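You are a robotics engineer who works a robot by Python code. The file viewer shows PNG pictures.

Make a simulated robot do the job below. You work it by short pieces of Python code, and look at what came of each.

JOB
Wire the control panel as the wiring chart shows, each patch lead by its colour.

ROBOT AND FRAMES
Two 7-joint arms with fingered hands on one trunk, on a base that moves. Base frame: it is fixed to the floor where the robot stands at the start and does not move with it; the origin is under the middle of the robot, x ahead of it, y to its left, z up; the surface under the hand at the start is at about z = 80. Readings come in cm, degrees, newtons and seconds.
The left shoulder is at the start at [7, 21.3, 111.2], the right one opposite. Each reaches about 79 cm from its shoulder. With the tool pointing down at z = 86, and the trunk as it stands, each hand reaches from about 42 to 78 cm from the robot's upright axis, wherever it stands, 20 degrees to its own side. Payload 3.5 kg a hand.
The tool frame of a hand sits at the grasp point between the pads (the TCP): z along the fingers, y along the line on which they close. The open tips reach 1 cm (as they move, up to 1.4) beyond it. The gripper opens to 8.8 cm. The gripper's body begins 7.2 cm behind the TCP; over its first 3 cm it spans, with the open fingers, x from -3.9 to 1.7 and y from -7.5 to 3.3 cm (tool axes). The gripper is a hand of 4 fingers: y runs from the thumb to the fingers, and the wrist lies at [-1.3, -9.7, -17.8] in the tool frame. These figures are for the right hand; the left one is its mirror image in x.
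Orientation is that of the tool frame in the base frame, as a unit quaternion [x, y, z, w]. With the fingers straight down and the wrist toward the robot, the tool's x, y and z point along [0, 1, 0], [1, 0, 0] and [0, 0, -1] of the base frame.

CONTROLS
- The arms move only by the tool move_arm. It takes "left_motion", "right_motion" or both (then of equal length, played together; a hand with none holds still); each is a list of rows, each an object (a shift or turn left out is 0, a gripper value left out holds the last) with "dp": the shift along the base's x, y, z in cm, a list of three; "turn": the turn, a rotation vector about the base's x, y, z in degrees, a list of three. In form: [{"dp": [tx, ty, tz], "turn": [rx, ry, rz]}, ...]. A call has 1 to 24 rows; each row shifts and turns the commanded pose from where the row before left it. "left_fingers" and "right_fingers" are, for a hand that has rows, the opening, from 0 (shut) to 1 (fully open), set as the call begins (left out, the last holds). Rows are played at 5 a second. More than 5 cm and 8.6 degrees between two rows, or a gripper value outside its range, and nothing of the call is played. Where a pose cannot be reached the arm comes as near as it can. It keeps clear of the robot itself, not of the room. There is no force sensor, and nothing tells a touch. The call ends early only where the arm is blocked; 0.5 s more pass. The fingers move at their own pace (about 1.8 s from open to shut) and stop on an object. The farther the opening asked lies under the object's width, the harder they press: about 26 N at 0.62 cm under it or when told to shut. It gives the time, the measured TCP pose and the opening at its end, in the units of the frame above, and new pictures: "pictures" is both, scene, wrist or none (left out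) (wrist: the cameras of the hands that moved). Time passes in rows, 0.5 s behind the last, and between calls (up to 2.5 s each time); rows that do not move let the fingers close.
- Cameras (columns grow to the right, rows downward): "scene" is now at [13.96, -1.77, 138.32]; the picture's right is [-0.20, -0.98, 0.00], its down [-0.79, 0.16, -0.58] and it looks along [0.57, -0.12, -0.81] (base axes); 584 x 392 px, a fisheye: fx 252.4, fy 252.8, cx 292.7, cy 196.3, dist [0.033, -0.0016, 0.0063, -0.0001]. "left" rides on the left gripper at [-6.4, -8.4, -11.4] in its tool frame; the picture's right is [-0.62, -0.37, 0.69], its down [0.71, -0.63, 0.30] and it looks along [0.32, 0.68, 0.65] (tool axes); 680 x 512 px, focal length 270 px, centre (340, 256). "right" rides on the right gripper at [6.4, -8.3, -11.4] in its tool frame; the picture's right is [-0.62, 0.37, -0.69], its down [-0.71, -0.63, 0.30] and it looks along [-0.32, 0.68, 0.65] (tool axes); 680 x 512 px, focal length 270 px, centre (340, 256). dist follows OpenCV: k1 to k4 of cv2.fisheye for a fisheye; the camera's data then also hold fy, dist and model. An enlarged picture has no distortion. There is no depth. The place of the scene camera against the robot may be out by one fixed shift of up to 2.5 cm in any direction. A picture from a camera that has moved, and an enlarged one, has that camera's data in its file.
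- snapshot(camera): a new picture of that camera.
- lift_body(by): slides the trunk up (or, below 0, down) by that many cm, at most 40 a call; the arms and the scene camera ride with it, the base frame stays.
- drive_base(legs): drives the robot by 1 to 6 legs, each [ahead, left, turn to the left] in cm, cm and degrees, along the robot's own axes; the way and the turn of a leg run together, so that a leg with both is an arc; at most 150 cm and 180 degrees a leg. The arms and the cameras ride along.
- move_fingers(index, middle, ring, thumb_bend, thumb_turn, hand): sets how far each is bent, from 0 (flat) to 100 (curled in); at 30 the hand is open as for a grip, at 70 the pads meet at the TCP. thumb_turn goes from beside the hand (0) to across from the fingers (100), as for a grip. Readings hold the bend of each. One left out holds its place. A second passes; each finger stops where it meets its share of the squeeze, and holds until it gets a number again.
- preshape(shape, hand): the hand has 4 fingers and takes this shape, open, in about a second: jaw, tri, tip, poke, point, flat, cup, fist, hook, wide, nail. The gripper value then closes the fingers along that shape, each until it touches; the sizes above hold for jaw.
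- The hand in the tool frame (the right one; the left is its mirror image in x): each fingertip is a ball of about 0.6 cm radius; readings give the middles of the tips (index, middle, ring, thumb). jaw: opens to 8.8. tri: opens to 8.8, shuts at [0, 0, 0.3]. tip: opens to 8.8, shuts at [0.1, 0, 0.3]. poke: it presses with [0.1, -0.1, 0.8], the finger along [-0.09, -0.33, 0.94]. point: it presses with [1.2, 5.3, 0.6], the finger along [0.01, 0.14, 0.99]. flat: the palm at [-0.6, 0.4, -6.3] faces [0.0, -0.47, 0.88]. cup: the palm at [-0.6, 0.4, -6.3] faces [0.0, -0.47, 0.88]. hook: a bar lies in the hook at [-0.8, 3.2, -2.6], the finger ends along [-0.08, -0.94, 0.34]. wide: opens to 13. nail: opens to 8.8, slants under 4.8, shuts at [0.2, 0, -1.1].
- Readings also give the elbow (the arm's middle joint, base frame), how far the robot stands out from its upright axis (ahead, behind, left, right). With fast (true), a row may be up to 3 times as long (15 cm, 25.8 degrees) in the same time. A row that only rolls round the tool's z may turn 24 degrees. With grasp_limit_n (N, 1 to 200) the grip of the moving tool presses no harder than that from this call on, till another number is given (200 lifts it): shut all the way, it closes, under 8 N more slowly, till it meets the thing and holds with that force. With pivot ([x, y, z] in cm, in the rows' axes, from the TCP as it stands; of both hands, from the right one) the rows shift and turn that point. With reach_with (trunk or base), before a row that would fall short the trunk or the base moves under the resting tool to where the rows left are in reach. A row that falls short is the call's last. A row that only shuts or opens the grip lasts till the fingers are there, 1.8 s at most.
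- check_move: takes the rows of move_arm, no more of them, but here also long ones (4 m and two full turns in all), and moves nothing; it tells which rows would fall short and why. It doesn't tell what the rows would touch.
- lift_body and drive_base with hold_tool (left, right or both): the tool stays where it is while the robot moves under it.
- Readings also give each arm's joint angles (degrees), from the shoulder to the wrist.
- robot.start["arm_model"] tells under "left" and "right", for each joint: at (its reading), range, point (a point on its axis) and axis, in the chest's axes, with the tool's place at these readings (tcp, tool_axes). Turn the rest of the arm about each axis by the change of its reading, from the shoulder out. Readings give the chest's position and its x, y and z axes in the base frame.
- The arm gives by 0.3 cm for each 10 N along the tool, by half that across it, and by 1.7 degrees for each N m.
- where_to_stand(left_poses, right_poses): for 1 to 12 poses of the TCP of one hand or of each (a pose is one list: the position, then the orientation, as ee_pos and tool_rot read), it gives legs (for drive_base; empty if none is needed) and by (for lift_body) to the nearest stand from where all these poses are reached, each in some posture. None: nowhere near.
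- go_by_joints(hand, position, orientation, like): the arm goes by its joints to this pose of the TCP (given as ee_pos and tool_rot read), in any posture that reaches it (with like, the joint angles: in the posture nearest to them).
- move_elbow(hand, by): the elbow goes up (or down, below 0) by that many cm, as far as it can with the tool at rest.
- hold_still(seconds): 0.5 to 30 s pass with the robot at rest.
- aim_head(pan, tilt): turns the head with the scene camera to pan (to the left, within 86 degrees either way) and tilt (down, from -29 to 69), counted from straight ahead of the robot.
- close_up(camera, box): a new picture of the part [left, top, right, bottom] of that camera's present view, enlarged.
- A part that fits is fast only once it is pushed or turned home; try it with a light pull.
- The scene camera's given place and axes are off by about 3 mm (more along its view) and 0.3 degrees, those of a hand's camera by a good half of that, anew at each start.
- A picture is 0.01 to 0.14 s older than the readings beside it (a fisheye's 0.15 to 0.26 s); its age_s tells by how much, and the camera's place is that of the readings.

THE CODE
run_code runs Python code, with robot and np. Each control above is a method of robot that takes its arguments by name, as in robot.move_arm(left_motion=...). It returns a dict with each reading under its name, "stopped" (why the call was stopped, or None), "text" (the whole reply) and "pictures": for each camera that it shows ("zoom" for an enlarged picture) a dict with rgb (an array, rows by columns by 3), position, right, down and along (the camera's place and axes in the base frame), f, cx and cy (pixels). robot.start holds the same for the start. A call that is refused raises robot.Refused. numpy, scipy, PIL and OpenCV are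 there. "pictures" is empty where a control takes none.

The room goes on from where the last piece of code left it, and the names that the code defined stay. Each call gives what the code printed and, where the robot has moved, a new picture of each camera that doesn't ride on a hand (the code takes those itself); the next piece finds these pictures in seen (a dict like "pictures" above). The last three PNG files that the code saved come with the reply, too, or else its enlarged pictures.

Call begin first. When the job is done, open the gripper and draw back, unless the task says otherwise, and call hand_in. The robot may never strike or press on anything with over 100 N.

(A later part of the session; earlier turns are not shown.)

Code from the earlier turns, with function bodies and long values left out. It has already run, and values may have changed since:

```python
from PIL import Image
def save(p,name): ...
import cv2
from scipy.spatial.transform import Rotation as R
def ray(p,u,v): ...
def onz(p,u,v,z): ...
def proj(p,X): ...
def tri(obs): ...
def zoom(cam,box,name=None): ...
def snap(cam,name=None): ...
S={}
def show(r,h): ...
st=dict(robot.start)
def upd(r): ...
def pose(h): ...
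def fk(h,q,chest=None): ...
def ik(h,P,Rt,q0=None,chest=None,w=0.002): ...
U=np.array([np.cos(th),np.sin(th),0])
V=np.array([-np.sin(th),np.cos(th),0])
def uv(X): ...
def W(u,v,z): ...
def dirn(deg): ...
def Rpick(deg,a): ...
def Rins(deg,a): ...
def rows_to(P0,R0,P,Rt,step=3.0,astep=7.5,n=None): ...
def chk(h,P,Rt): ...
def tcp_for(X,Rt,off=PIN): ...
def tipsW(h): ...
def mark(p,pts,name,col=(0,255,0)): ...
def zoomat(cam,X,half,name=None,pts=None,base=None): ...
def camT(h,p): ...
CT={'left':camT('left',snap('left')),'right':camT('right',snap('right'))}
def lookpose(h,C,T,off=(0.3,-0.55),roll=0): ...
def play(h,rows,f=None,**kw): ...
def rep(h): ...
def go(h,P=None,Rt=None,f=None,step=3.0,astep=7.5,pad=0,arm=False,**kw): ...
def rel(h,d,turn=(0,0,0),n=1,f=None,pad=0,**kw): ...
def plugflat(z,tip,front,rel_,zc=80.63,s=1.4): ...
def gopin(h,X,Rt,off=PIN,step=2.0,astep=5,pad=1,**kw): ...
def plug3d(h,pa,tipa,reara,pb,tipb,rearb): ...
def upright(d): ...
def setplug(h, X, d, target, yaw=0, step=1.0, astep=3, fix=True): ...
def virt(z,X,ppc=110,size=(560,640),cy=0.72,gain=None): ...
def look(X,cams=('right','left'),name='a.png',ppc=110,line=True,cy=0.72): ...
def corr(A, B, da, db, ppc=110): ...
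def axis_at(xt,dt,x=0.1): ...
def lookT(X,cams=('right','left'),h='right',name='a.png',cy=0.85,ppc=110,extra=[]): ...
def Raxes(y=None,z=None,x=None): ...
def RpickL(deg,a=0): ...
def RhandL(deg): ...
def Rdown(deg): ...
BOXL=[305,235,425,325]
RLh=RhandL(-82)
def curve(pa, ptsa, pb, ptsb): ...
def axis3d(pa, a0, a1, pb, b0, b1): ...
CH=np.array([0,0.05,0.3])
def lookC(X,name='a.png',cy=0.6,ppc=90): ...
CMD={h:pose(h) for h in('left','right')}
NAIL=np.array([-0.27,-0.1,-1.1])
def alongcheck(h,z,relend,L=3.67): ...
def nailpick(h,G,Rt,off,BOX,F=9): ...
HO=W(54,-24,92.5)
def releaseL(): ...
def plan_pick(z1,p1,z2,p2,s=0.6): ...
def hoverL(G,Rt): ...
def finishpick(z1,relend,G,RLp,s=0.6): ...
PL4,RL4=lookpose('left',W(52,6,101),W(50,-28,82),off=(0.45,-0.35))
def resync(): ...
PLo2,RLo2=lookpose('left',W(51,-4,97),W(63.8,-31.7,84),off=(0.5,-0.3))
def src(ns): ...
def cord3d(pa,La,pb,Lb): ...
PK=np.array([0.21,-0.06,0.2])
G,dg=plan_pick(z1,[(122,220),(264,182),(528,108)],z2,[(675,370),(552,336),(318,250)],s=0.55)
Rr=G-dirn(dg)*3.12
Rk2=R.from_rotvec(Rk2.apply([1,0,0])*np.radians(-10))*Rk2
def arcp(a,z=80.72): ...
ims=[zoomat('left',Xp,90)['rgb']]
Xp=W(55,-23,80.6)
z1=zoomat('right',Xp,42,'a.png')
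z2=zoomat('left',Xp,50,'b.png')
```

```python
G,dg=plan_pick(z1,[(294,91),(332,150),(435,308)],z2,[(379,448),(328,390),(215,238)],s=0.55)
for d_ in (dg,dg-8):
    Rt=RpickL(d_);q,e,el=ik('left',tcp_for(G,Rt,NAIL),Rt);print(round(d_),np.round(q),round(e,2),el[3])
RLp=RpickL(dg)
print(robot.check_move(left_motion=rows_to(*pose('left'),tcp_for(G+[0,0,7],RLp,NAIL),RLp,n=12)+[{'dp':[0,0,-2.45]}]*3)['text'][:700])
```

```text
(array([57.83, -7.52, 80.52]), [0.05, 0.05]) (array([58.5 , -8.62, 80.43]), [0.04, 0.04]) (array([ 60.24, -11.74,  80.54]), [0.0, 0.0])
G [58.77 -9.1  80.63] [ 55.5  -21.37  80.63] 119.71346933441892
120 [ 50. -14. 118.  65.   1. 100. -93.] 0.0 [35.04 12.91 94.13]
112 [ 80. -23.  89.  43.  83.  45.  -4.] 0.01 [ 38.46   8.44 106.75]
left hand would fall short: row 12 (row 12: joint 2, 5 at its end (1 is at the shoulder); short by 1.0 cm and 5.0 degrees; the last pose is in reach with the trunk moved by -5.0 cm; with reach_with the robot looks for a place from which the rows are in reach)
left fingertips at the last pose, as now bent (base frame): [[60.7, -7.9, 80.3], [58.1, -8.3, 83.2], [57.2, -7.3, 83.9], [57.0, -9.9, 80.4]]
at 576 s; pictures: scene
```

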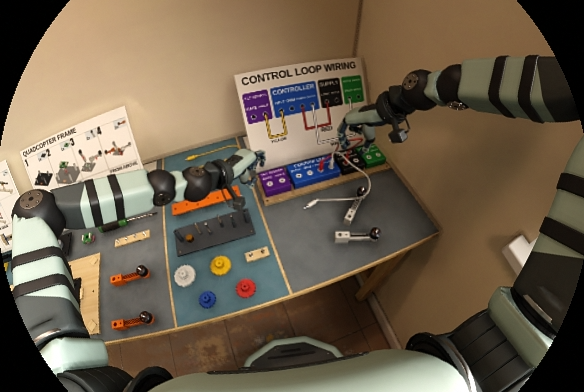

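```python
for d_,a_ in ((dg-6,0),(dg-10,0),(dg,-12),(dg-5,-8),(dg-5,-15)):
    Rt=RpickL(d_,a_)
    print(round(d_),a_,robot.check_move(left_motion=rows_to(*pose('left'),tcp_for(G+[0,0,7],Rt,NAIL),Rt,n=12)+[{'dp':[0,0,-2.45]}]*3)['text'][:200])
```

```text
114 0 left hand would fall short: row 12 (row 12: joint 2, 5 at its end (1 is at the shoulder); short by 0.4 cm and 2.0 degrees; another posture of the arm reaches the last pose; with reach_with the robot l
110 0 every row is in reach
left fingertips at the last pose, as now bent (base frame): [[60.8, -8.3, 80.3], [58.2, -8.2, 83.2], [57.5, -7.0, 83.9], [56.8, -9.6, 80.4]]
120 -12 every row is in reach
left fingertips at the last pose, as now bent (base frame): [[60.7, -7.8, 80.3], [57.9, -7.7, 83.0], [56.9, -6.6, 83.4], [57.0, -9.8, 80.4]]
115 -8 every row is in reach
left fingertips at the last pose, as now bent (base frame): [[60.7, -8.1, 80.3], [58.0, -7.9, 83.1], [57.1, -6.7, 83.6], [56.8, -9.7, 80.4]]
115 -15 every row is in reach
left fingertips at the last pose, as now bent (base frame): [[60.7, -8.1, 80.3], [57.9, -7.6, 82.9], [57.0, -6.3, 83.2], [56.9, -9.7, 80.4]]
at 576 s; pictures: scene
```

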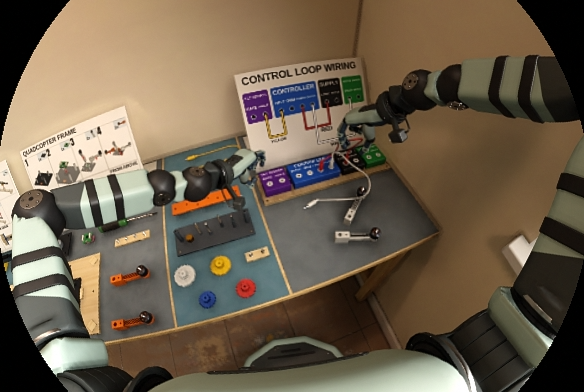

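```python
go('right',W(52,-36.5,106),Rdown(48),step=2.5,pad=0,arm=True)
RLp=RpickL(115,-7)
z1=hoverL(G,RLp)
```

```text
right at [ 58.61 -24.46 105.88] lag [ 0.05  0.18 -0.12] [-0.04 -0.11  0.06] gap 2.67 tips [0.72, 1.92, 0.22] [0.01, -2.04, 0.29] t 578.0
   q [158.  28.   0.  96.  -8. -41. -56.] elbow uv [ 17.22 -38.41 134.48]
left at [58.77 -9.01 86.33] lag [-0.04 -0.07 -0.18] [-0.09  0.12  0.03] gap 2.37 tips [-0.21, 1.8, -0.98] [-0.02, -1.94, -1.24] t 581.4
   q [105. -21.  68.  66.  78.  13.  24.] elbow uv [ 39.93   1.4  116.27]
left at [58.77 -8.91 80.65] lag [-0.04  0.03 -0.26] [ 0.07  0.15 -0.12] gap 2.37 tips [-0.21, 1.8, -0.98] [-0.02, -1.94, -1.24] t 583.7
   q [ 98. -22.  62.  62.  73.  16.  25.] elbow uv [ 40.04   0.3  112.8 ]
at 584 s; pictures: scene, a.png
```

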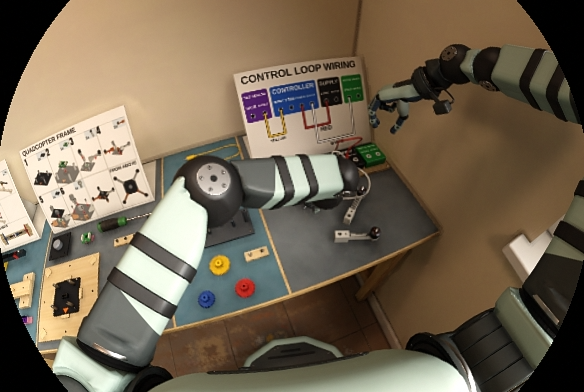

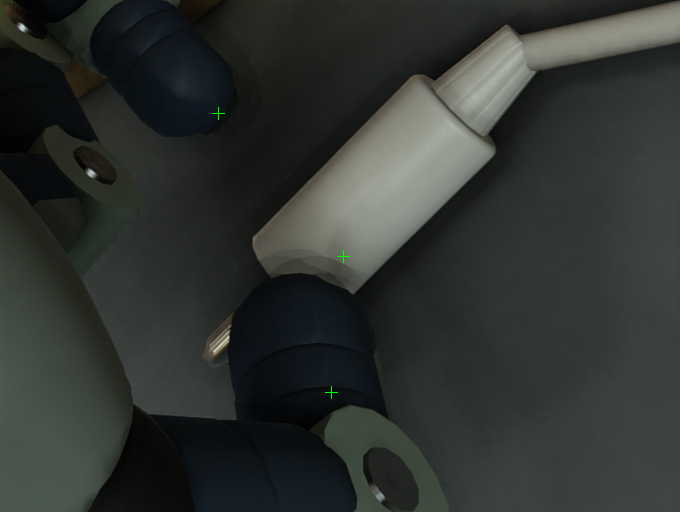

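```python
Xr=onz(z1,524,46,80.63);G2=Xr+dirn(dg)*3.12
lag=pose('left')[0]-CMD['left'][0];lag[2]=0
print(G2-G,lag);G2=G2-lag
nailpick('left',G2,RLp,NAIL,BOXL)
```

```text
[0.16 0.22 0.  ] [-0.04  0.03  0.  ]
left at [58.92 -8.62 79.77] lag [-0.08  0.13 -0.04] [ 0.01  0.05 -0.12] gap 2.37 tips [-0.21, 1.8, -0.98] [-0.02, -1.94, -1.24] t 584.6
left at [59.02 -8.79 79.55] lag [ 0.02 -0.04  0.14] [ 0.05 -0.11 -0.11] gap 2.39 tips [-0.19, 1.73, -1.04] [-0.02, -1.94, -1.24] t 585.2
left at [58.99 -8.8  79.53] lag [-0.01 -0.05  0.37] [ 0.05 -0.11 -0.11] gap 2.4 tips [-0.19, 1.73, -1.04] [-0.08, -1.85, -1.19] t 585.9
[80.59 80.72]
left at [59.04 -8.62 79.43] lag [0.04 0.13 0.27] [ 0.04 -0.1   0.05] gap 0.94 tips [-0.29, 0.76, -1.16] [-0.2, -1.14, -1.29] t 587.9
left at [59.   -8.71 81.26] lag [-0.    0.04 -0.3 ] [-0.12  0.28 -0.08] gap 0.82 tips [-0.29, 0.76, -1.16] [-0.19, -1.28, -1.3] t 589.0
left at [59.   -8.71 81.26] lag [-0.    0.04 -0.3 ] [-0.02  0.21 -0.13] gap 0.79 tips [-0.28, 0.76, -0.99] [-0.19, -1.28, -1.3] t 589.7
at 590 s; pictures: scene, a.png
```

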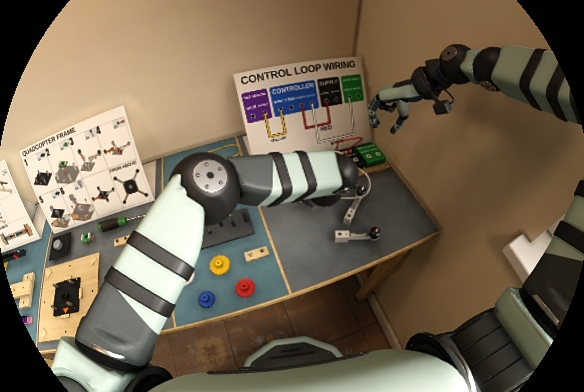

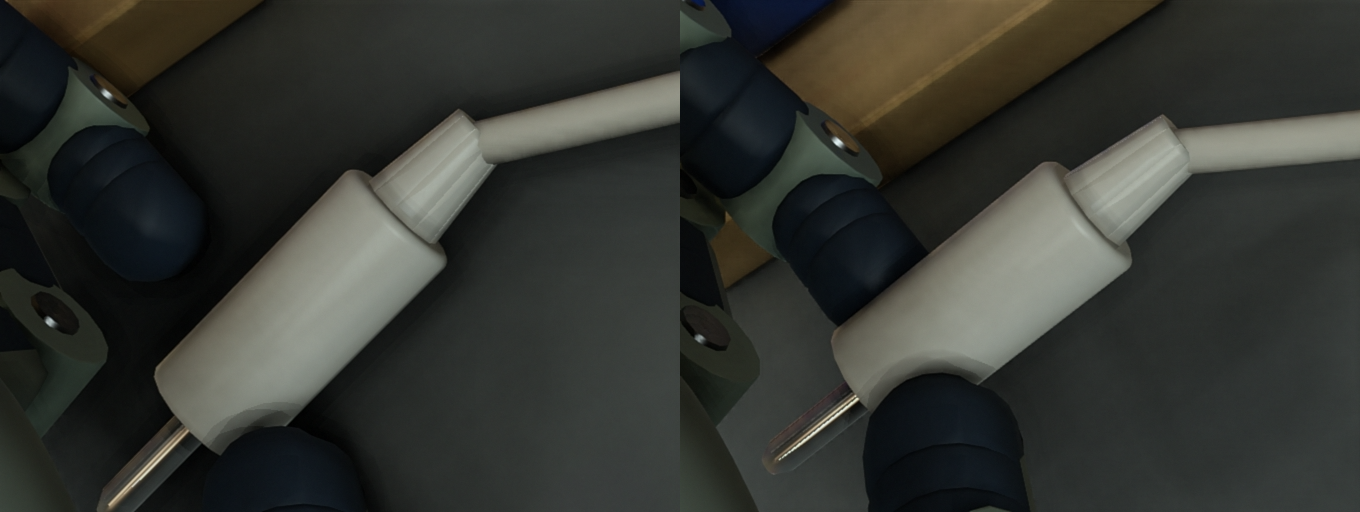

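```python
rel('left',[0,0,7],n=5,pad=0)
gopin('left',HO,RLh,off=NAIL,step=2,astep=5)
A,B=look(HO+[0,0,.3],cy=0.7,line=False)
z3=zoomat('scene',W(56,-32,88),60,'b.png')
```

```text
left at [59.08 -8.64 88.54] lag [ 0.08  0.11 -0.02] [-0.18  0.17 -0.13] gap 0.76 tips [-0.28, 0.76, -0.99] [-0.19, -1.28, -1.3] t 591.2
left at [ 58.07 -12.94  92.25] lag [-0.04  0.13  0.02] [-0.02  0.23 -0.2 ] gap 0.75 tips [-0.31, 0.74, -1.04] [-0.28, -1.26, -1.23] t 595.0
   q [ 85.  10.  45.  93. -52.  37. -10.] elbow uv [ 46.48  16.22 106.57]
at 595 s; pictures: scene, a.png, b.png
```

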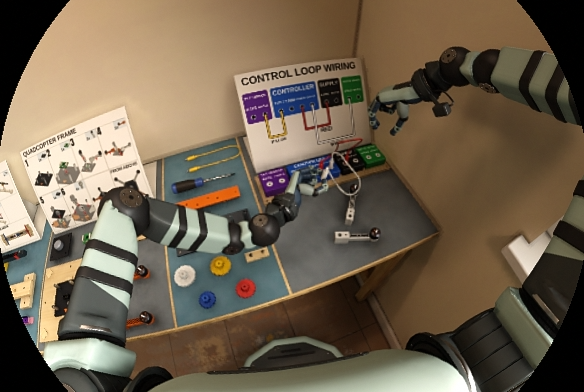

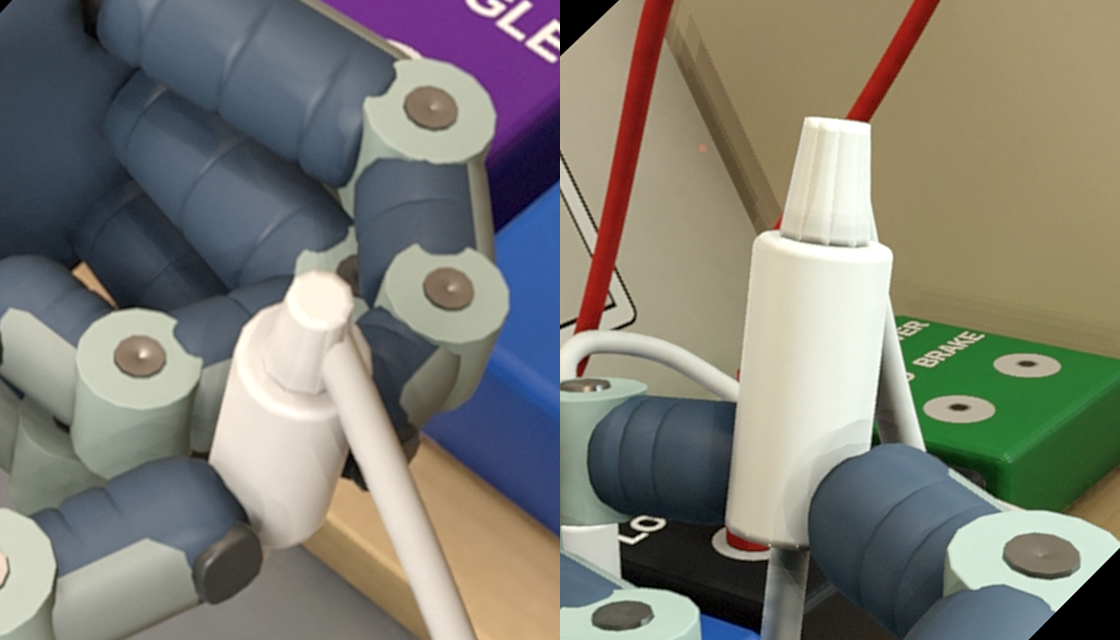

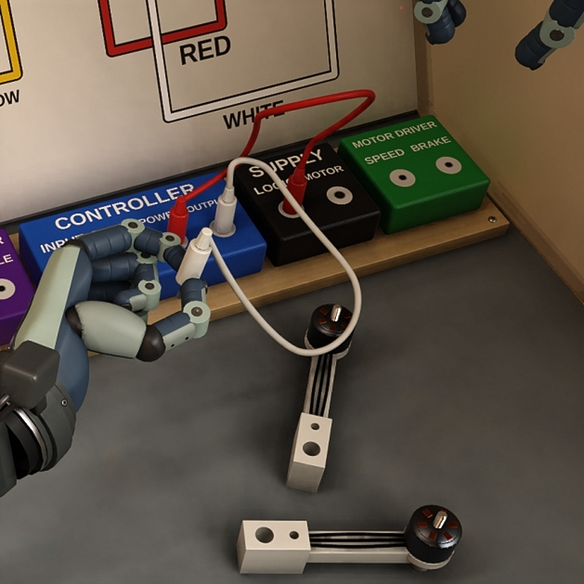

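```python
p0=robot.start['pictures']['scene']
def fishproj(p,X):
    d=np.array(X)-p['position'];v=np.array([[[d@p['right'],d@p['down'],d@p['along']]]])
    K=np.array([[p['f'],0,p['cx']],[0,p['fy'],p['cy']],[0,0,1.]])
    return cv2.fisheye.projectPoints(v,np.zeros(3),np.zeros(3),K,np.array(p['dist'],float))[0][0,0]
def ortho(p,u0,u1,v0,v1,z,ppc=20):
    us=np.arange(u1,u0,-1/ppc);vs=np.arange(v1,v0,-1/ppc)
    X=us[:,None,None]*U+vs[None,:,None]*V+np.array([0,0,z]);d=X-p['position']
    c=np.stack([d@p['right'],d@p['down'],d@p['along']],-1)
    if p.get('model')=='fisheye':
        K=np.array([[p['f'],0,p['cx']],[0,p['fy'],p['cy']],[0,0,1.]])
        m=cv2.fisheye.projectPoints(c.reshape(1,-1,3),np.zeros(3),np.zeros(3),K,np.array(p['dist'],float))[0].reshape(c.shape[0],c.shape[1],2)
    else: m=np.stack([p['cx']+p['f']*c[...,0]/c[...,2],p['cy']+p['f']*c[...,1]/c[...,2]],-1)
    im=cv2.remap(np.ascontiguousarray(p['rgb']),m[...,0].astype('f'),m[...,1].astype('f'),cv2.INTER_CUBIC)
    for u in range(int(np.ceil(u0/5))*5,int(u1)+1,5):
        for v in range(int(np.ceil(v0/5))*5,int(v1)+1,5):
            cv2.drawMarker(im,(int((v1-v)*ppc),int((u1-u)*ppc)),(0,255,255),cv2.MARKER_CROSS,7,1)
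    return im
Image.fromarray(np.hstack([ortho(p0,35,65,-45,-20,82.5),ortho(z3,35,65,-45,-20,82.5)])).save('a.png')
z1=zoomat('right',W(52,-33,83),90,'b.png')
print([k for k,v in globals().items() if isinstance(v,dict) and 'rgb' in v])
```

```text
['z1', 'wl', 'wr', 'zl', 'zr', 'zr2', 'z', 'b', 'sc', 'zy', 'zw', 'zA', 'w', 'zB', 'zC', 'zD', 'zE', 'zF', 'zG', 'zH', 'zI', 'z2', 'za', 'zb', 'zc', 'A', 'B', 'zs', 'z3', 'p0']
at 595 s; pictures: a.png, b.png
```

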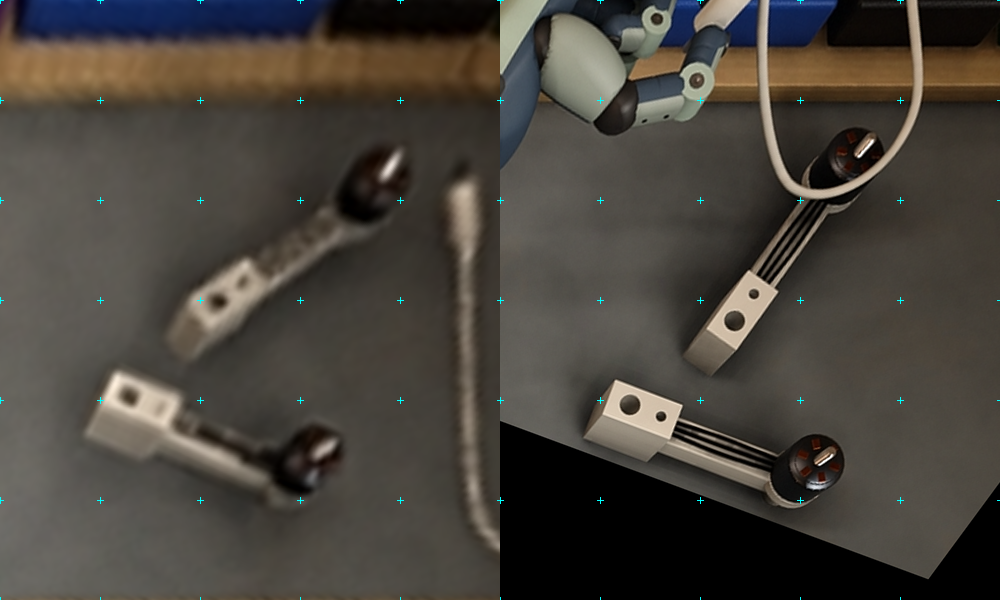

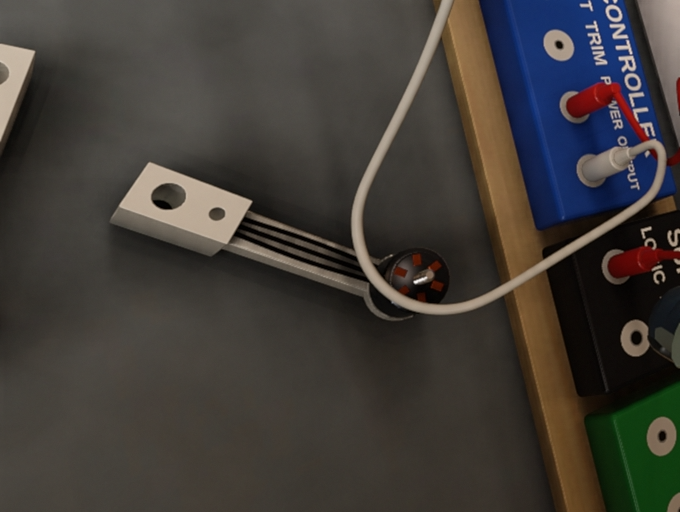

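```python
C=cord3d(z1,[(440,30),(400,110),(370,170),(357,225),(372,278),(410,304),(450,310),(500,293),(570,250),(640,205)],z3,[(213,245),(225,275),(245,308),(270,335),(295,351),(315,353),(340,338),(356,310),(356,283),(335,250),(305,215),(275,178),(255,163)])
Xr,d=axis3d(A,(258,490),(320,298),B,(208,535),(278,122))
```

```text
(440, 30) [ 53.01 -27.3   93.56] [0.01, 0.01]
(400, 110) [ 52.37 -29.12  90.66] [0.0, 0.0]
(370, 170) [ 51.54 -30.76  89.16] [0.0, 0.0]
(357, 225) [ 50.42 -32.68  90.61] [0.14, 0.14]
(372, 278) [ 51.62 -34.16  88.22] [0.46, 0.46]
(410, 304) [ 53.29 -35.44  85.95] [0.25, 0.25]
(450, 310) [ 54.02 -36.2   86.97] [0.0, 0.0]
(500, 293) [ 54.77 -36.13  89.68] [0.01, 0.01]
(570, 250) [ 57.2  -35.35  90.93] [0.01, 0.01]
(640, 205) [ 60.07 -34.42  91.96] [0.02, 0.02]
rear [ 58.07 -12.38  95.56] [ 54.12 -24.42  95.56] [0.19, 0.19] dir [ 0.    0.24 -0.97] tilt 13.8 cond 1.0
at 595 s; pictures: none, as the robot has not moved
```

```python
RH=upright(d).inv()*Rdown(36)
Gc=Xr+d*1.72
gopin('right',Gc-d*7,RH,off=CH,step=2.5,pad=0,f=0.3)
gopin('right',Gc-d*2.8,RH,off=CH,step=1.5,pad=1)
A,B=lookC(Gc)
```

```text
right at [ 57.99 -13.49 100.84] lag [-0.02  0.25 -0.14] [-0.19  0.01  0.1 ] gap 2.66 tips [0.72, 1.92, 0.22] [0.01, -2.04, 0.29] t 596.5
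   q [152.  29.  12. 111.  -7. -16. -40.] elbow uv [ 19.66 -39.01 132.85]
right at [ 57.94 -12.58  96.83] lag [-0.08  0.16 -0.07] [-0.09 -0.06  0.19] gap 2.66 tips [0.72, 1.92, 0.22] [0.01, -2.04, 0.29] t 597.5
   q [146.  28.  12. 112.  -9.  -9. -42.] elbow uv [ 22.47 -39.   131.09]
at 598 s; pictures: scene, a.png
```

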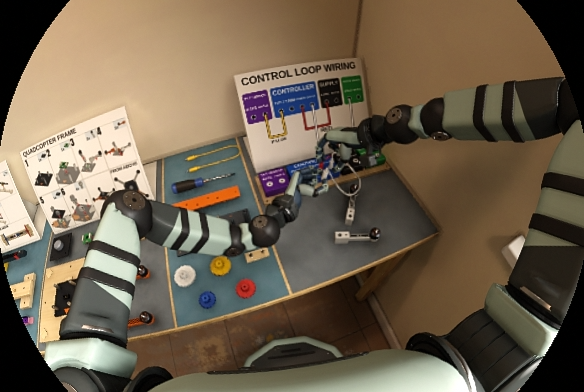

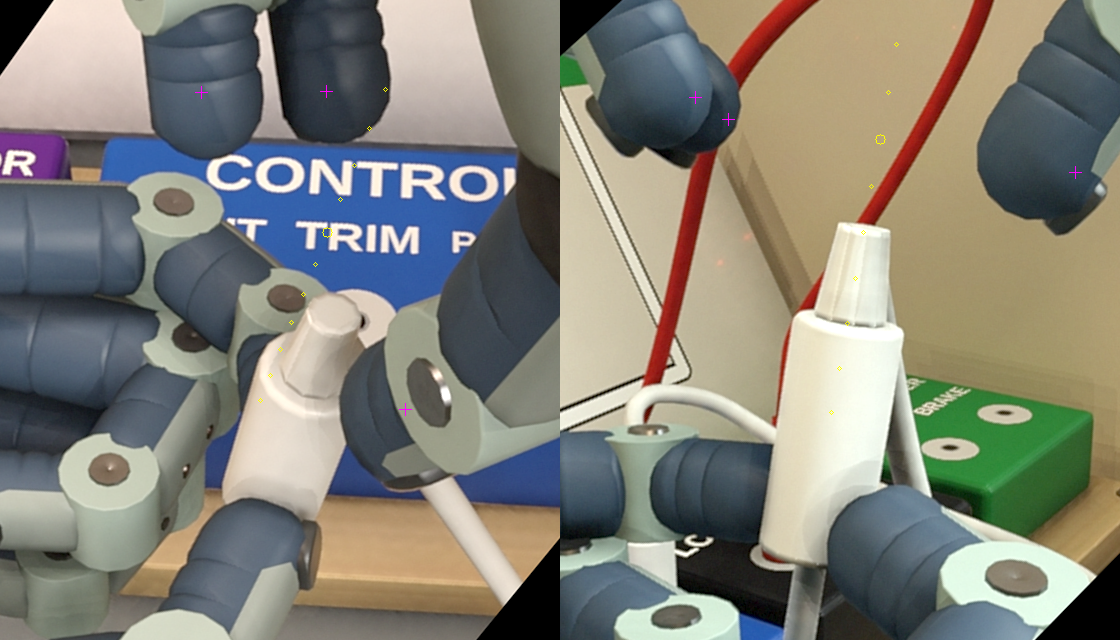

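```python
c=corr(A,B,34,30,90);Gc=Gc+c
gopin('right',Gc-d*2.6,RH,off=CH,step=1.0,pad=0)
gopin('right',Gc-d*0.6,RH,off=CH,step=0.7,pad=1)
A,B=lookC(Gc)
```

```text
corr [-0.06 -0.41]
right at [ 57.9  -13.03  96.71] lag [-0.07  0.07  0.01] [-0.19  0.01  0.1 ] gap 2.66 tips [0.72, 1.92, 0.22] [0.01, -2.04, 0.29] t 598.3
   q [146.  29.  12. 112.  -9.  -9. -42.] elbow uv [ 22.13 -39.27 131.44]
right at [ 57.96 -12.51  94.76] lag [-0.01  0.11 -0.  ] [-0.15 -0.16  0.23] gap 2.66 tips [0.72, 1.92, 0.22] [0.01, -2.04, 0.29] t 599.2
   q [142.  28.  12. 112. -10.  -6. -44.] elbow uv [ 23.32 -39.03 130.2 ]
at 599 s; pictures: scene, a.png
```

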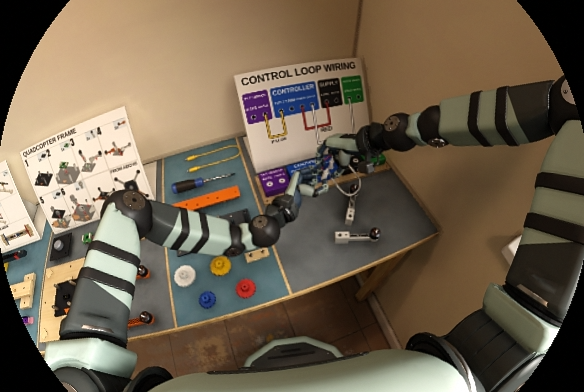

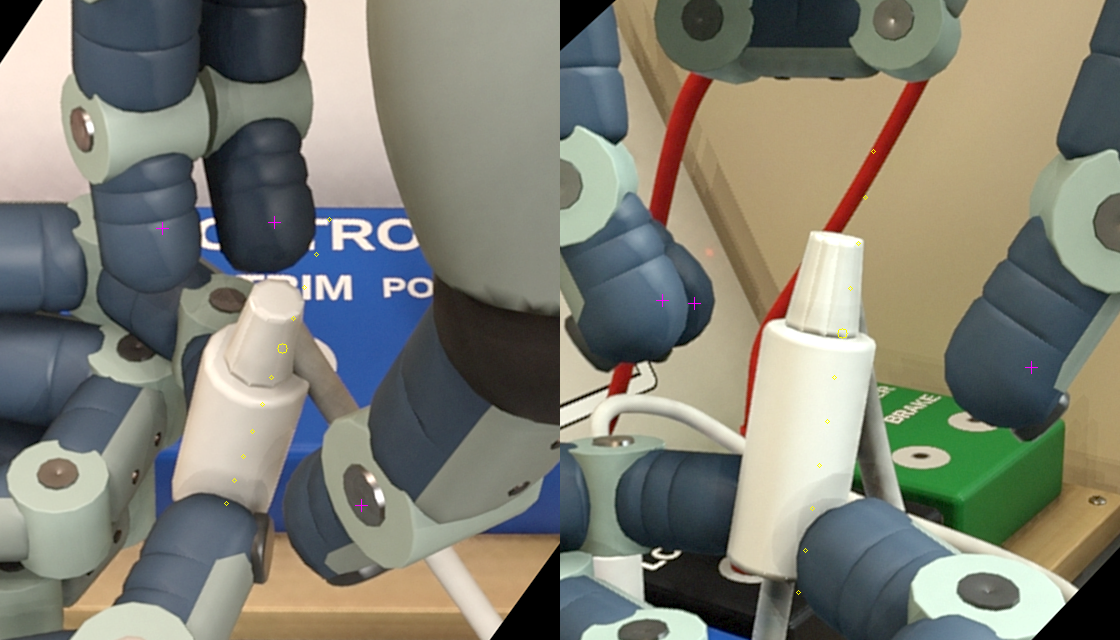

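```python
c=corr(A,B,-16,4,90);Gc=Gc+c+d*0.05
gopin('right',Gc,RH,off=CH,step=0.4,pad=1)
rel('right',[0,0,0],n=8,f=0.025,grasp_limit_n=7)
A,B=lookC(Gc)
```

```text
corr [-0.2   0.14]
right at [ 57.67 -12.28  94.09] lag [-0.11  0.05 -0.04] [-0.15 -0.16  0.23] gap 2.66 tips [0.72, 1.92, 0.22] [0.01, -2.04, 0.29] t 599.9
   q [142.  28.  12. 112. -10.  -5. -44.] elbow uv [ 23.64 -39.13 130.21]
right at [ 57.65 -12.32  94.11] lag [-0.13  0.01 -0.02] [-0.15 -0.16  0.23] gap 0.63 tips [0.68, 0.94, 0.3] [0.01, -0.87, 0.23] t 603.0
at 603 s; pictures: scene, a.png
```

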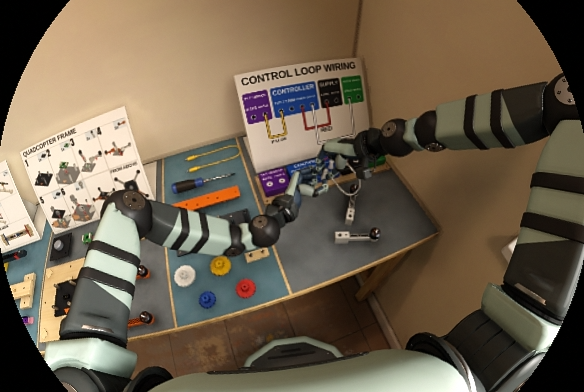

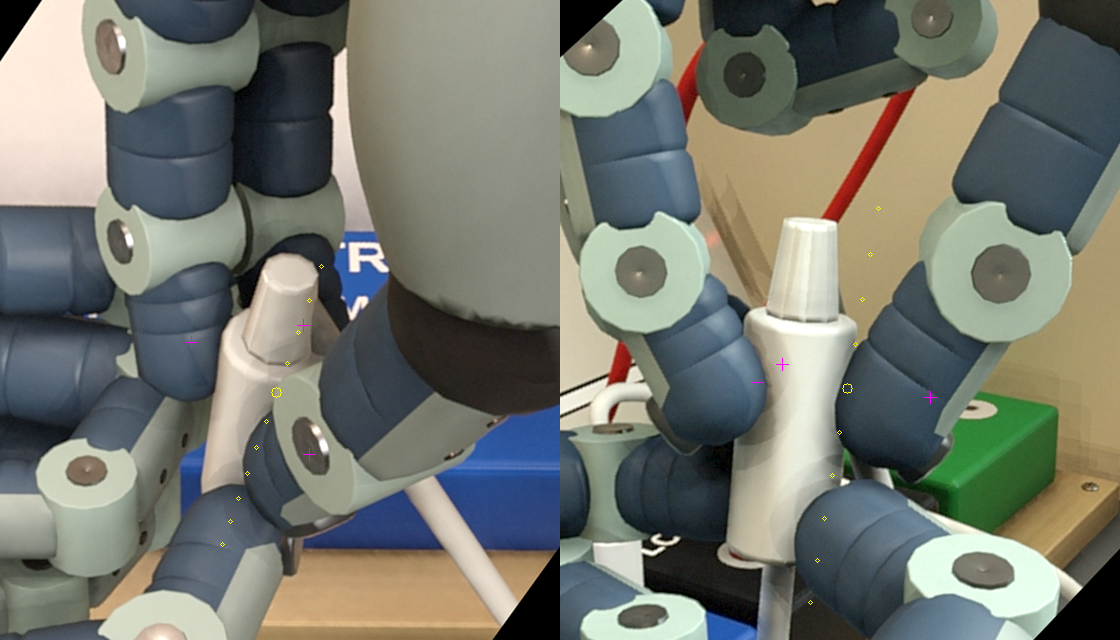

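```python
releaseL()
print(S['SPEED'],uv(S['SPEED']))
for C_ in (W(52,-10,96),W(54,-16,95)):
    P_,R_=lookpose('left',C_,S['SPEED']+[0,0,1.5],off=(0.5,-0.3));q,e,el=ik('left',P_,R_);print(uv(P_),R_.apply([0,0,1]),np.round(q),round(e,2))
print(uv(PL4),uv(PL4+RL4.apply(CT['left'][0])),uv(PLo2))
A,B=look(CMD['right'][0]+[0,0,-3.5],cy=0.85,ppc=100,line=False)
```

```text
left at [ 58.08 -12.91  92.23] lag [-0.03  0.16  0.  ] [-0.02  0.23 -0.2 ] gap 2.94 tips [-0.27, 2.18, -1.0] [-0.12, -2.26, -1.09] t 605.2
left at [ 57.82 -11.34  91.42] lag [-0.09  0.25 -0.01] [-0.02  0.23 -0.2 ] gap 2.94 tips [-0.27, 2.18, -1.0] [-0.12, -2.26, -1.09] t 606.0
left at [57.18 -6.47 91.49] lag [-0.03  0.16  0.06] [-0.02  0.23 -0.2 ] gap 2.94 tips [-0.27, 2.18, -1.0] [-0.12, -2.26, -1.09] t 607.4
[ 71.88 -30.48  83.98] [ 63.78 -45.04  83.98]
[ 63.52 -18.35  90.4 ] [ 0.3  -0.5  -0.81] [114.   3.  18.  88. -35.  23. -41.] 0.0
[ 65.48 -24.21  89.12] [ 0.29 -0.49 -0.82] [107.  -5.  22.  72. -27.  18. -33.] 0.0
[59.61 -4.04 92.33] [ 52.   6. 101.] [ 63.02 -10.33  89.99]
at 607 s; pictures: scene, a.png
```

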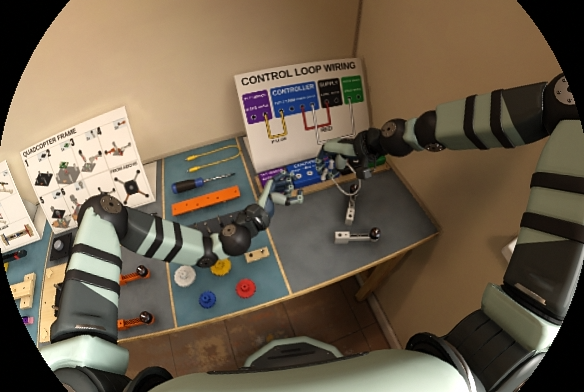

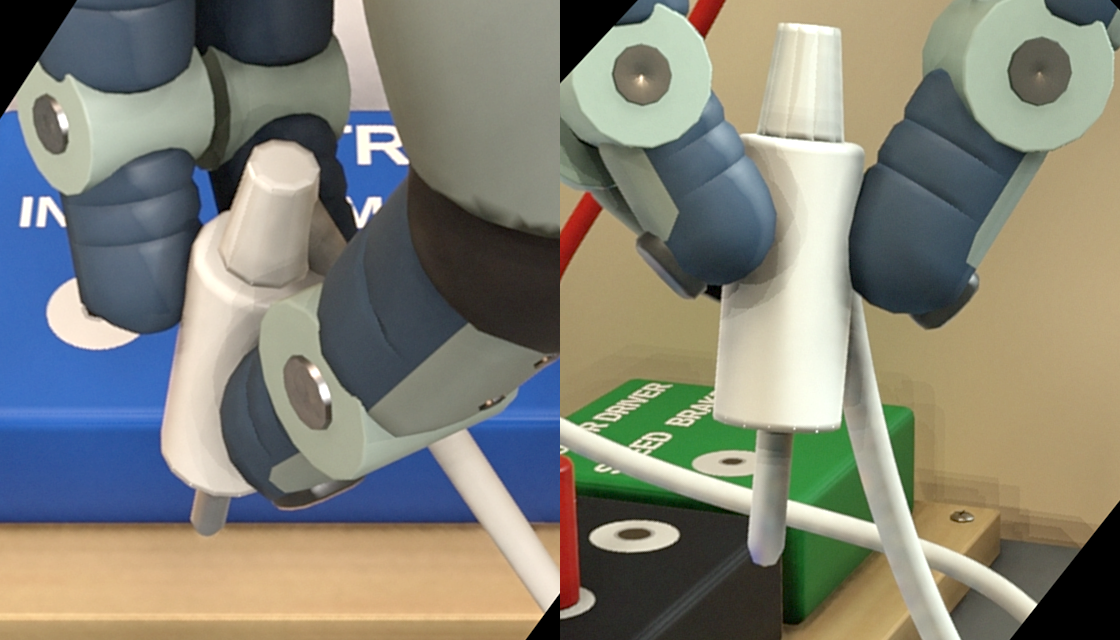

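```python
X,d,xt,dt=plug3d('right',A,(205,530),(283,165),B,(205,563),(251,28))
TIPW=xt.copy()
R0_=pose('right')[1];Rup=upright(d)*R0_
yv=Rup.apply([0,1,0]);yaw0=np.degrees(np.arctan2(yv[1],yv[0]));print(yaw0,Rup.apply([0,0,1]))
def Ry(deg): return R.from_rotvec([0,0,np.radians(deg-yaw0)])*Rup
gopin('right',W(50.5,-28,95),Ry(22),off=TIPW,step=1.8,pad=0)
gopin('right',W(49.5,-35,96),Ry(12),off=TIPW,step=1.8,pad=1)
z3=zoomat('scene',W(55,-36,90),65,'a.png');z2=zoomat('left',W(55,-36,92),150,'b.png')
```

```text
tip [ 57.99 -11.5   90.56] uv [ 54.23 -23.54  90.56] [0.13, 0.13] dir [ 0.01  0.16 -0.99] tilt 9.2 cond 0.87 | tool tip [-0.24  0.22  3.62] dir [-0.06 -0.04  1.  ] a 93.7
36.14343681624379 [-0.    0.08 -1.  ]
right at [ 54.91 -16.65  98.49] lag [-0.03  0.13 -0.13] [-0.28 -0.01  0.28] gap 0.69 tips [0.79, 0.96, 0.27] [0.01, -0.87, 0.23] t 608.9
   q [158.  24.   9. 122.   4.  -3. -31.] elbow uv [ 18.18 -36.23 135.25]
right at [ 55.43 -23.67  99.47] lag [ 0.    0.1  -0.15] [-0.11  0.06  0.19] gap 0.69 tips [0.79, 0.96, 0.27] [0.01, -0.87, 0.23] t 610.4
   q [163.  28.   1. 121.   7.  -5. -30.] elbow uv [ 15.57 -37.81 135.51]
at 610 s; pictures: scene, a.png, b.png
```

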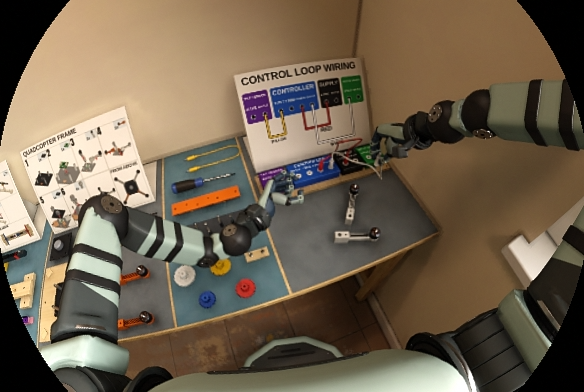

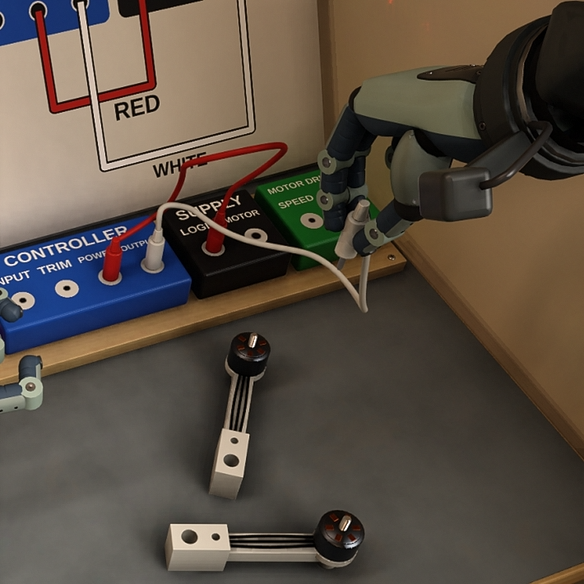

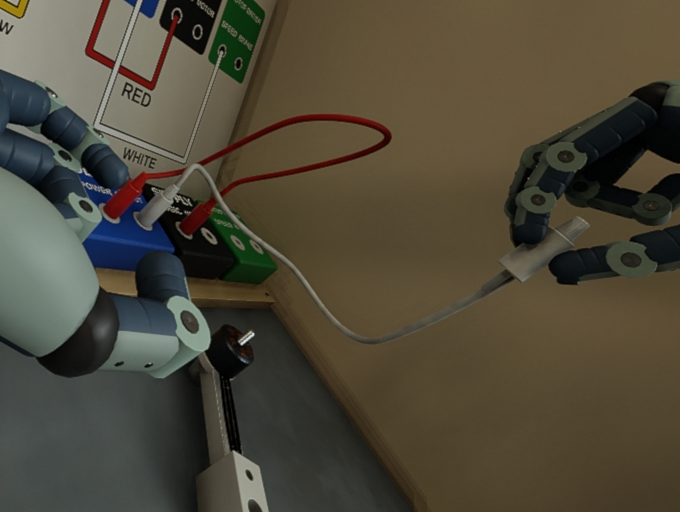

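```python
gopin('right',W(53,-43,95.5),Ry(10),off=TIPW,step=1.8,pad=0)
gopin('right',W(57,-45,93),Ry(12),off=TIPW,step=1.5,pad=1)
PLo3,RLo3=lookpose('left',W(52,-10,96),S['SPEED']+[0,0,1.5],off=(0.5,-0.3))
go('left',CMD['left'][0]+[0,0,3],step=2)
go('left',PLo3+[0,0,1],RLo3,step=2.5,astep=6,pad=1,arm=True)
z3=zoomat('scene',W(57,-38,88),55,'a.png');z2=zoomat('left',W(58,-42,90),110,'b.png')
```

```text
right at [ 60.51 -30.82  99.05] lag [-0.03  0.01 -0.07] [-0.41  0.1   0.14] gap 0.69 tips [0.79, 0.96, 0.27] [0.01, -0.87, 0.23] t 612.0
   q [156.  32.  -3. 104.   4. -13. -36.] elbow uv [ 17.77 -40.4  132.87]
right at [ 64.68 -31.86  96.63] lag [-0.2   0.09  0.01] [-0.33 -0.21  0.09] gap 0.69 tips [0.79, 0.96, 0.27] [0.1, -0.92, 0.17] t 613.4
   q [144.  32.   0.  92.  -0. -16. -38.] elbow uv [ 21.53 -40.94 129.97]
left at [57.17 -6.78 94.3 ] lag [-0.04 -0.15 -0.13] [-0.02  0.23 -0.2 ] gap 2.94 tips [-0.27, 2.18, -1.0] [-0.12, -2.26, -1.09] t 614.3
left at [66.03 -4.45 91.3 ] lag [ 0.07  0.   -0.1 ] [ 0.38  0.32 -0.4 ] gap 2.94 tips [-0.27, 2.18, -1.0] [-0.12, -2.26, -1.09] t 617.6
   q [114.   6.  22.  89. -32.  20. -43.] elbow uv [ 45.27  15.06 120.97]
at 618 s; pictures: scene, a.png, b.png
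```

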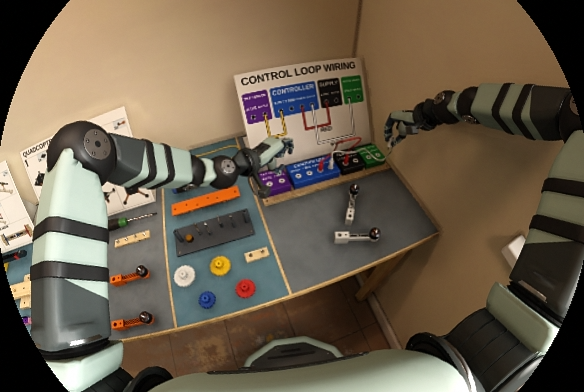

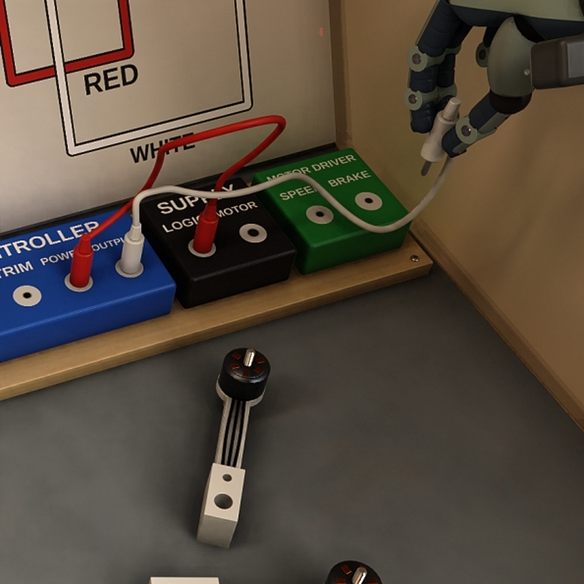

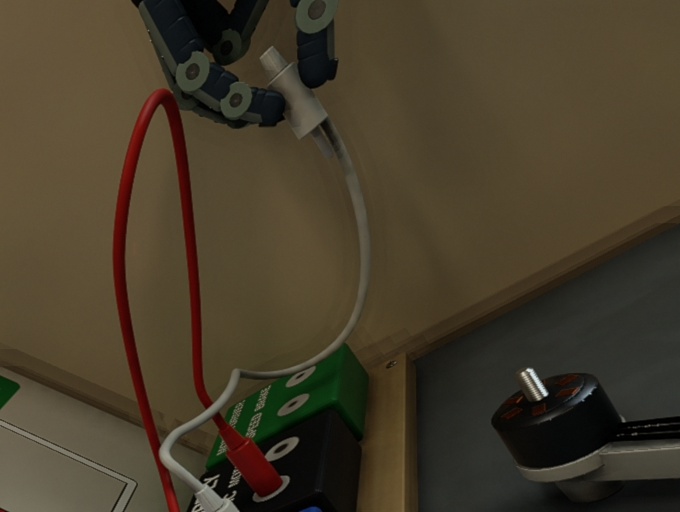

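```python
gopin('right',W(56.5,-45.5,89),Ry(12),off=TIPW,step=1.2,pad=0)
gopin('right',W(57.5,-45.5,86.2),Ry(12),off=TIPW,step=1.0,pad=1)
z3=zoomat('scene',W(57,-40,86),50,'a.png');z2=zoomat('left',W(58,-42,87),95,'b.png');z1=zoomat('right',W(58,-42,84),190,'c.png')
```

```text
right at [ 64.56 -32.35  92.63] lag [0.06 0.2  0.01] [-0.33 -0.21  0.09] gap 0.69 tips [0.79, 0.96, 0.27] [0.1, -0.92, 0.17] t 619.3
   q [140.  34.   1.  93.  -1. -12. -40.] elbow uv [ 22.67 -42.33 128.19]
right at [ 65.47 -32.26  89.73] lag [-0.    0.08 -0.09] [-0.33 -0.21  0.09] gap 0.69 tips [0.79, 0.96, 0.27] [0.1, -0.92, 0.17] t 620.5
   q [134.  34.   3.  90.  -3. -10. -41.] elbow uv [ 24.1  -42.36 126.38]
at 621 s; pictures: scene, a.png, b.png, c.png
```

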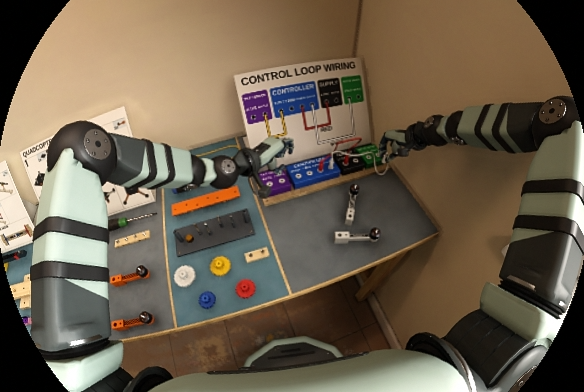

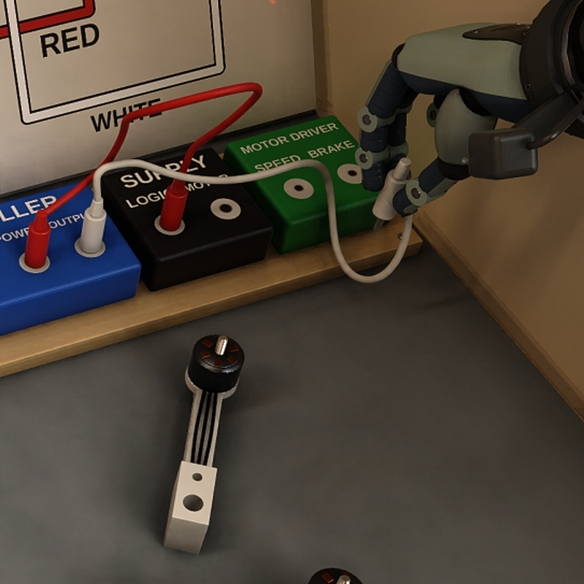

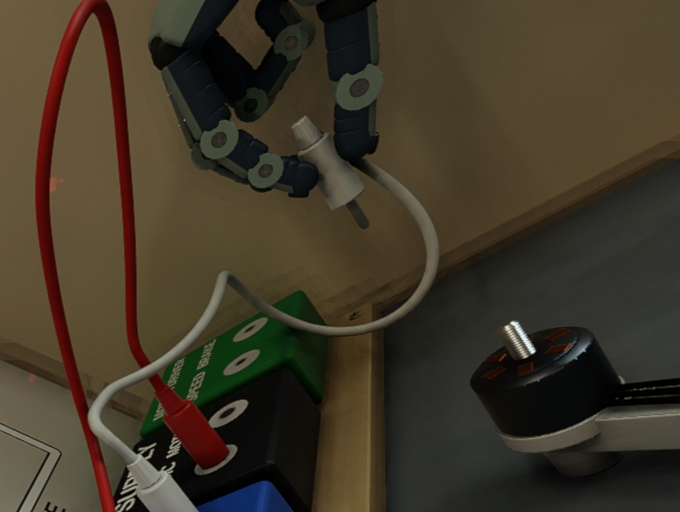

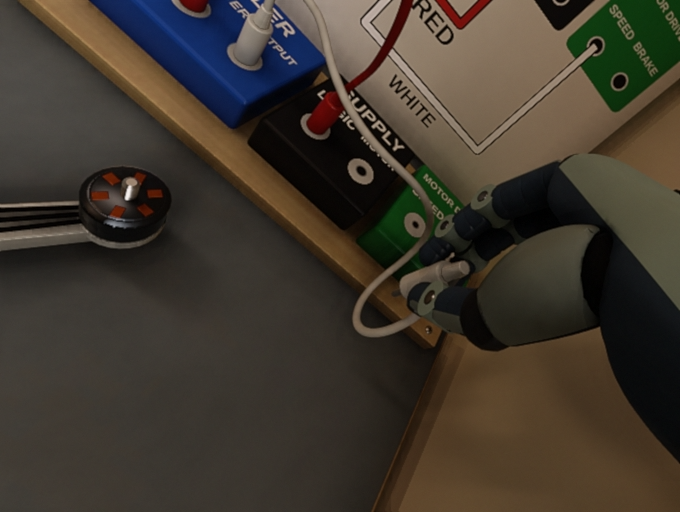

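```python
C=cord3d(z2,[(110,440),(96,418),(110,392),(160,364),(205,320),(225,277),(255,300),(300,324),(350,330),(400,313),(430,270),(425,220),(390,185)],z3,[(97,200),(100,175),(130,165),(170,171),(215,177),(260,175),(300,166),(322,166),(330,185),(333,220),(340,255),(355,276),(378,277),(398,257),(410,225)])
print(uv(st['right_elbow']))
```

```text
(110, 440) [ 68.61 -39.92  85.64] [0.01, 0.01]
(96, 418) [ 67.69 -39.    87.08] [0.29, 0.29]
(110, 392) [ 66.31 -38.23  88.17] [0.01, 0.01]
(160, 364) [ 65.8  -42.57  86.79] [0.0, 0.0]
(205, 320) [ 65.18 -48.5   85.77] [0.0, 0.0]
(225, 277) [ 62.85 -46.8   87.54] [0.01, 0.01]
(255, 300) [ 62.55 -47.4   85.66] [0.01, 0.01]
(300, 324) [ 61.8  -48.02  83.33] [0.02, 0.02]
(350, 330) [ 60.48 -48.87  81.55] [0.01, 0.01]
(400, 313) [ 59.22 -49.87  81.24] [0.67, 0.67]
(430, 270) [ 57.46 -48.03  83.31] [0.93, 0.93]
(425, 220) [ 56.32 -46.49  85.58] [0.55, 0.55]
(390, 185) [ 56.21 -46.34  87.21] [0.01, 0.01]
[ 24.1  -42.36 126.38]
at 621 s; pictures: none, as the robot has not moved
```

```python
gopin('right',W(59.5,-43.3,85.4),Ry(14),off=TIPW,step=1.0,pad=0)
gopin('right',W(62.2,-44.0,85.3),Ry(16),off=TIPW,step=0.8,pad=1)
z2=zoomat('left',W(62,-44,87),70,'b.png');z1=zoomat('right',W(62.5,-44,85),90,'c.png')
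```

```text
right at [ 66.92 -29.73  88.94] lag [-0.04  0.04 -0.08] [-0.    0.17 -0.01] gap 0.69 tips [0.79, 0.96, 0.27] [0.1, -0.92, 0.17] t 621.7
   q [130.  31.   6.  87.  -3. -10. -39.] elbow uv [ 26.16 -41.52 125.53]
right at [ 69.76 -29.84  88.98] lag [0.01 0.06 0.06] [-0.   -0.06 -0.05] gap 0.69 tips [0.79, 0.96, 0.27] [0.1, -0.92, 0.17] t 623.4
   q [124.  30.   8.  77.  -5. -16. -39.] elbow uv [ 27.8  -41.1  123.09]
at 623 s; pictures: scene, b.png, c.png
```

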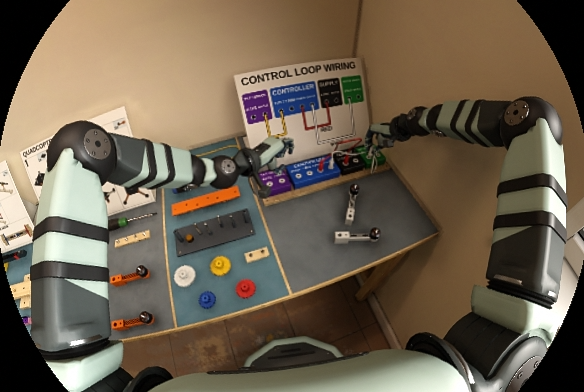

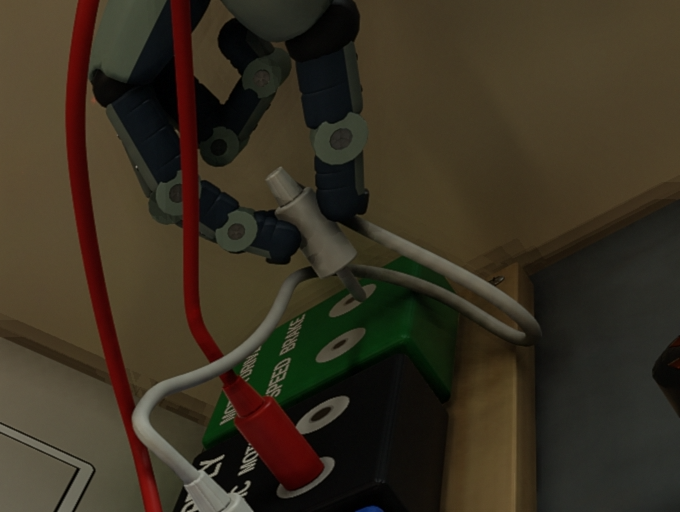

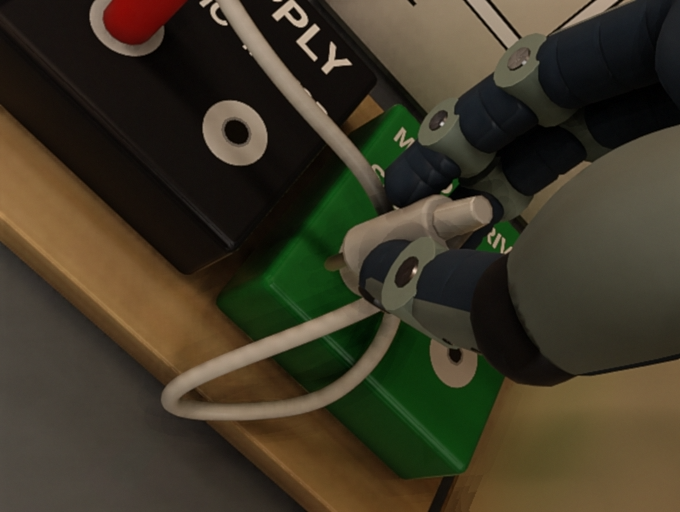

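```python
gopin('right',W(62.4,-44.1,84.7),Ry(16),off=TIPW,step=0.5,pad=0)
gopin('right',W(63.6,-44.9,84.7),Ry(16),off=TIPW,step=0.5,pad=1)
Hs=S['SPEED']+[0,0,0.1]
A,B=look(Hs,cy=0.85,ppc=100)
```

```text
right at [ 69.98 -29.96  88.23] lag [ 0.01 -0.01 -0.09] [-0.   -0.06 -0.05] gap 0.69 tips [0.79, 0.96, 0.27] [0.1, -0.92, 0.17] t 624.1
   q [123.  30.   8.  76.  -6. -16. -39.] elbow uv [ 28.21 -41.19 122.68]
right at [ 71.17 -30.51  88.23] lag [-0.14 -0.03 -0.09] [ 0.07  0.03 -0.05] gap 0.69 tips [0.79, 0.96, 0.27] [0.1, -0.92, 0.17] t 625.2
   q [120.  29.   9.  71.  -6. -18. -38.] elbow uv [ 28.73 -41.   121.85]
at 625 s; pictures: scene, a.png
```

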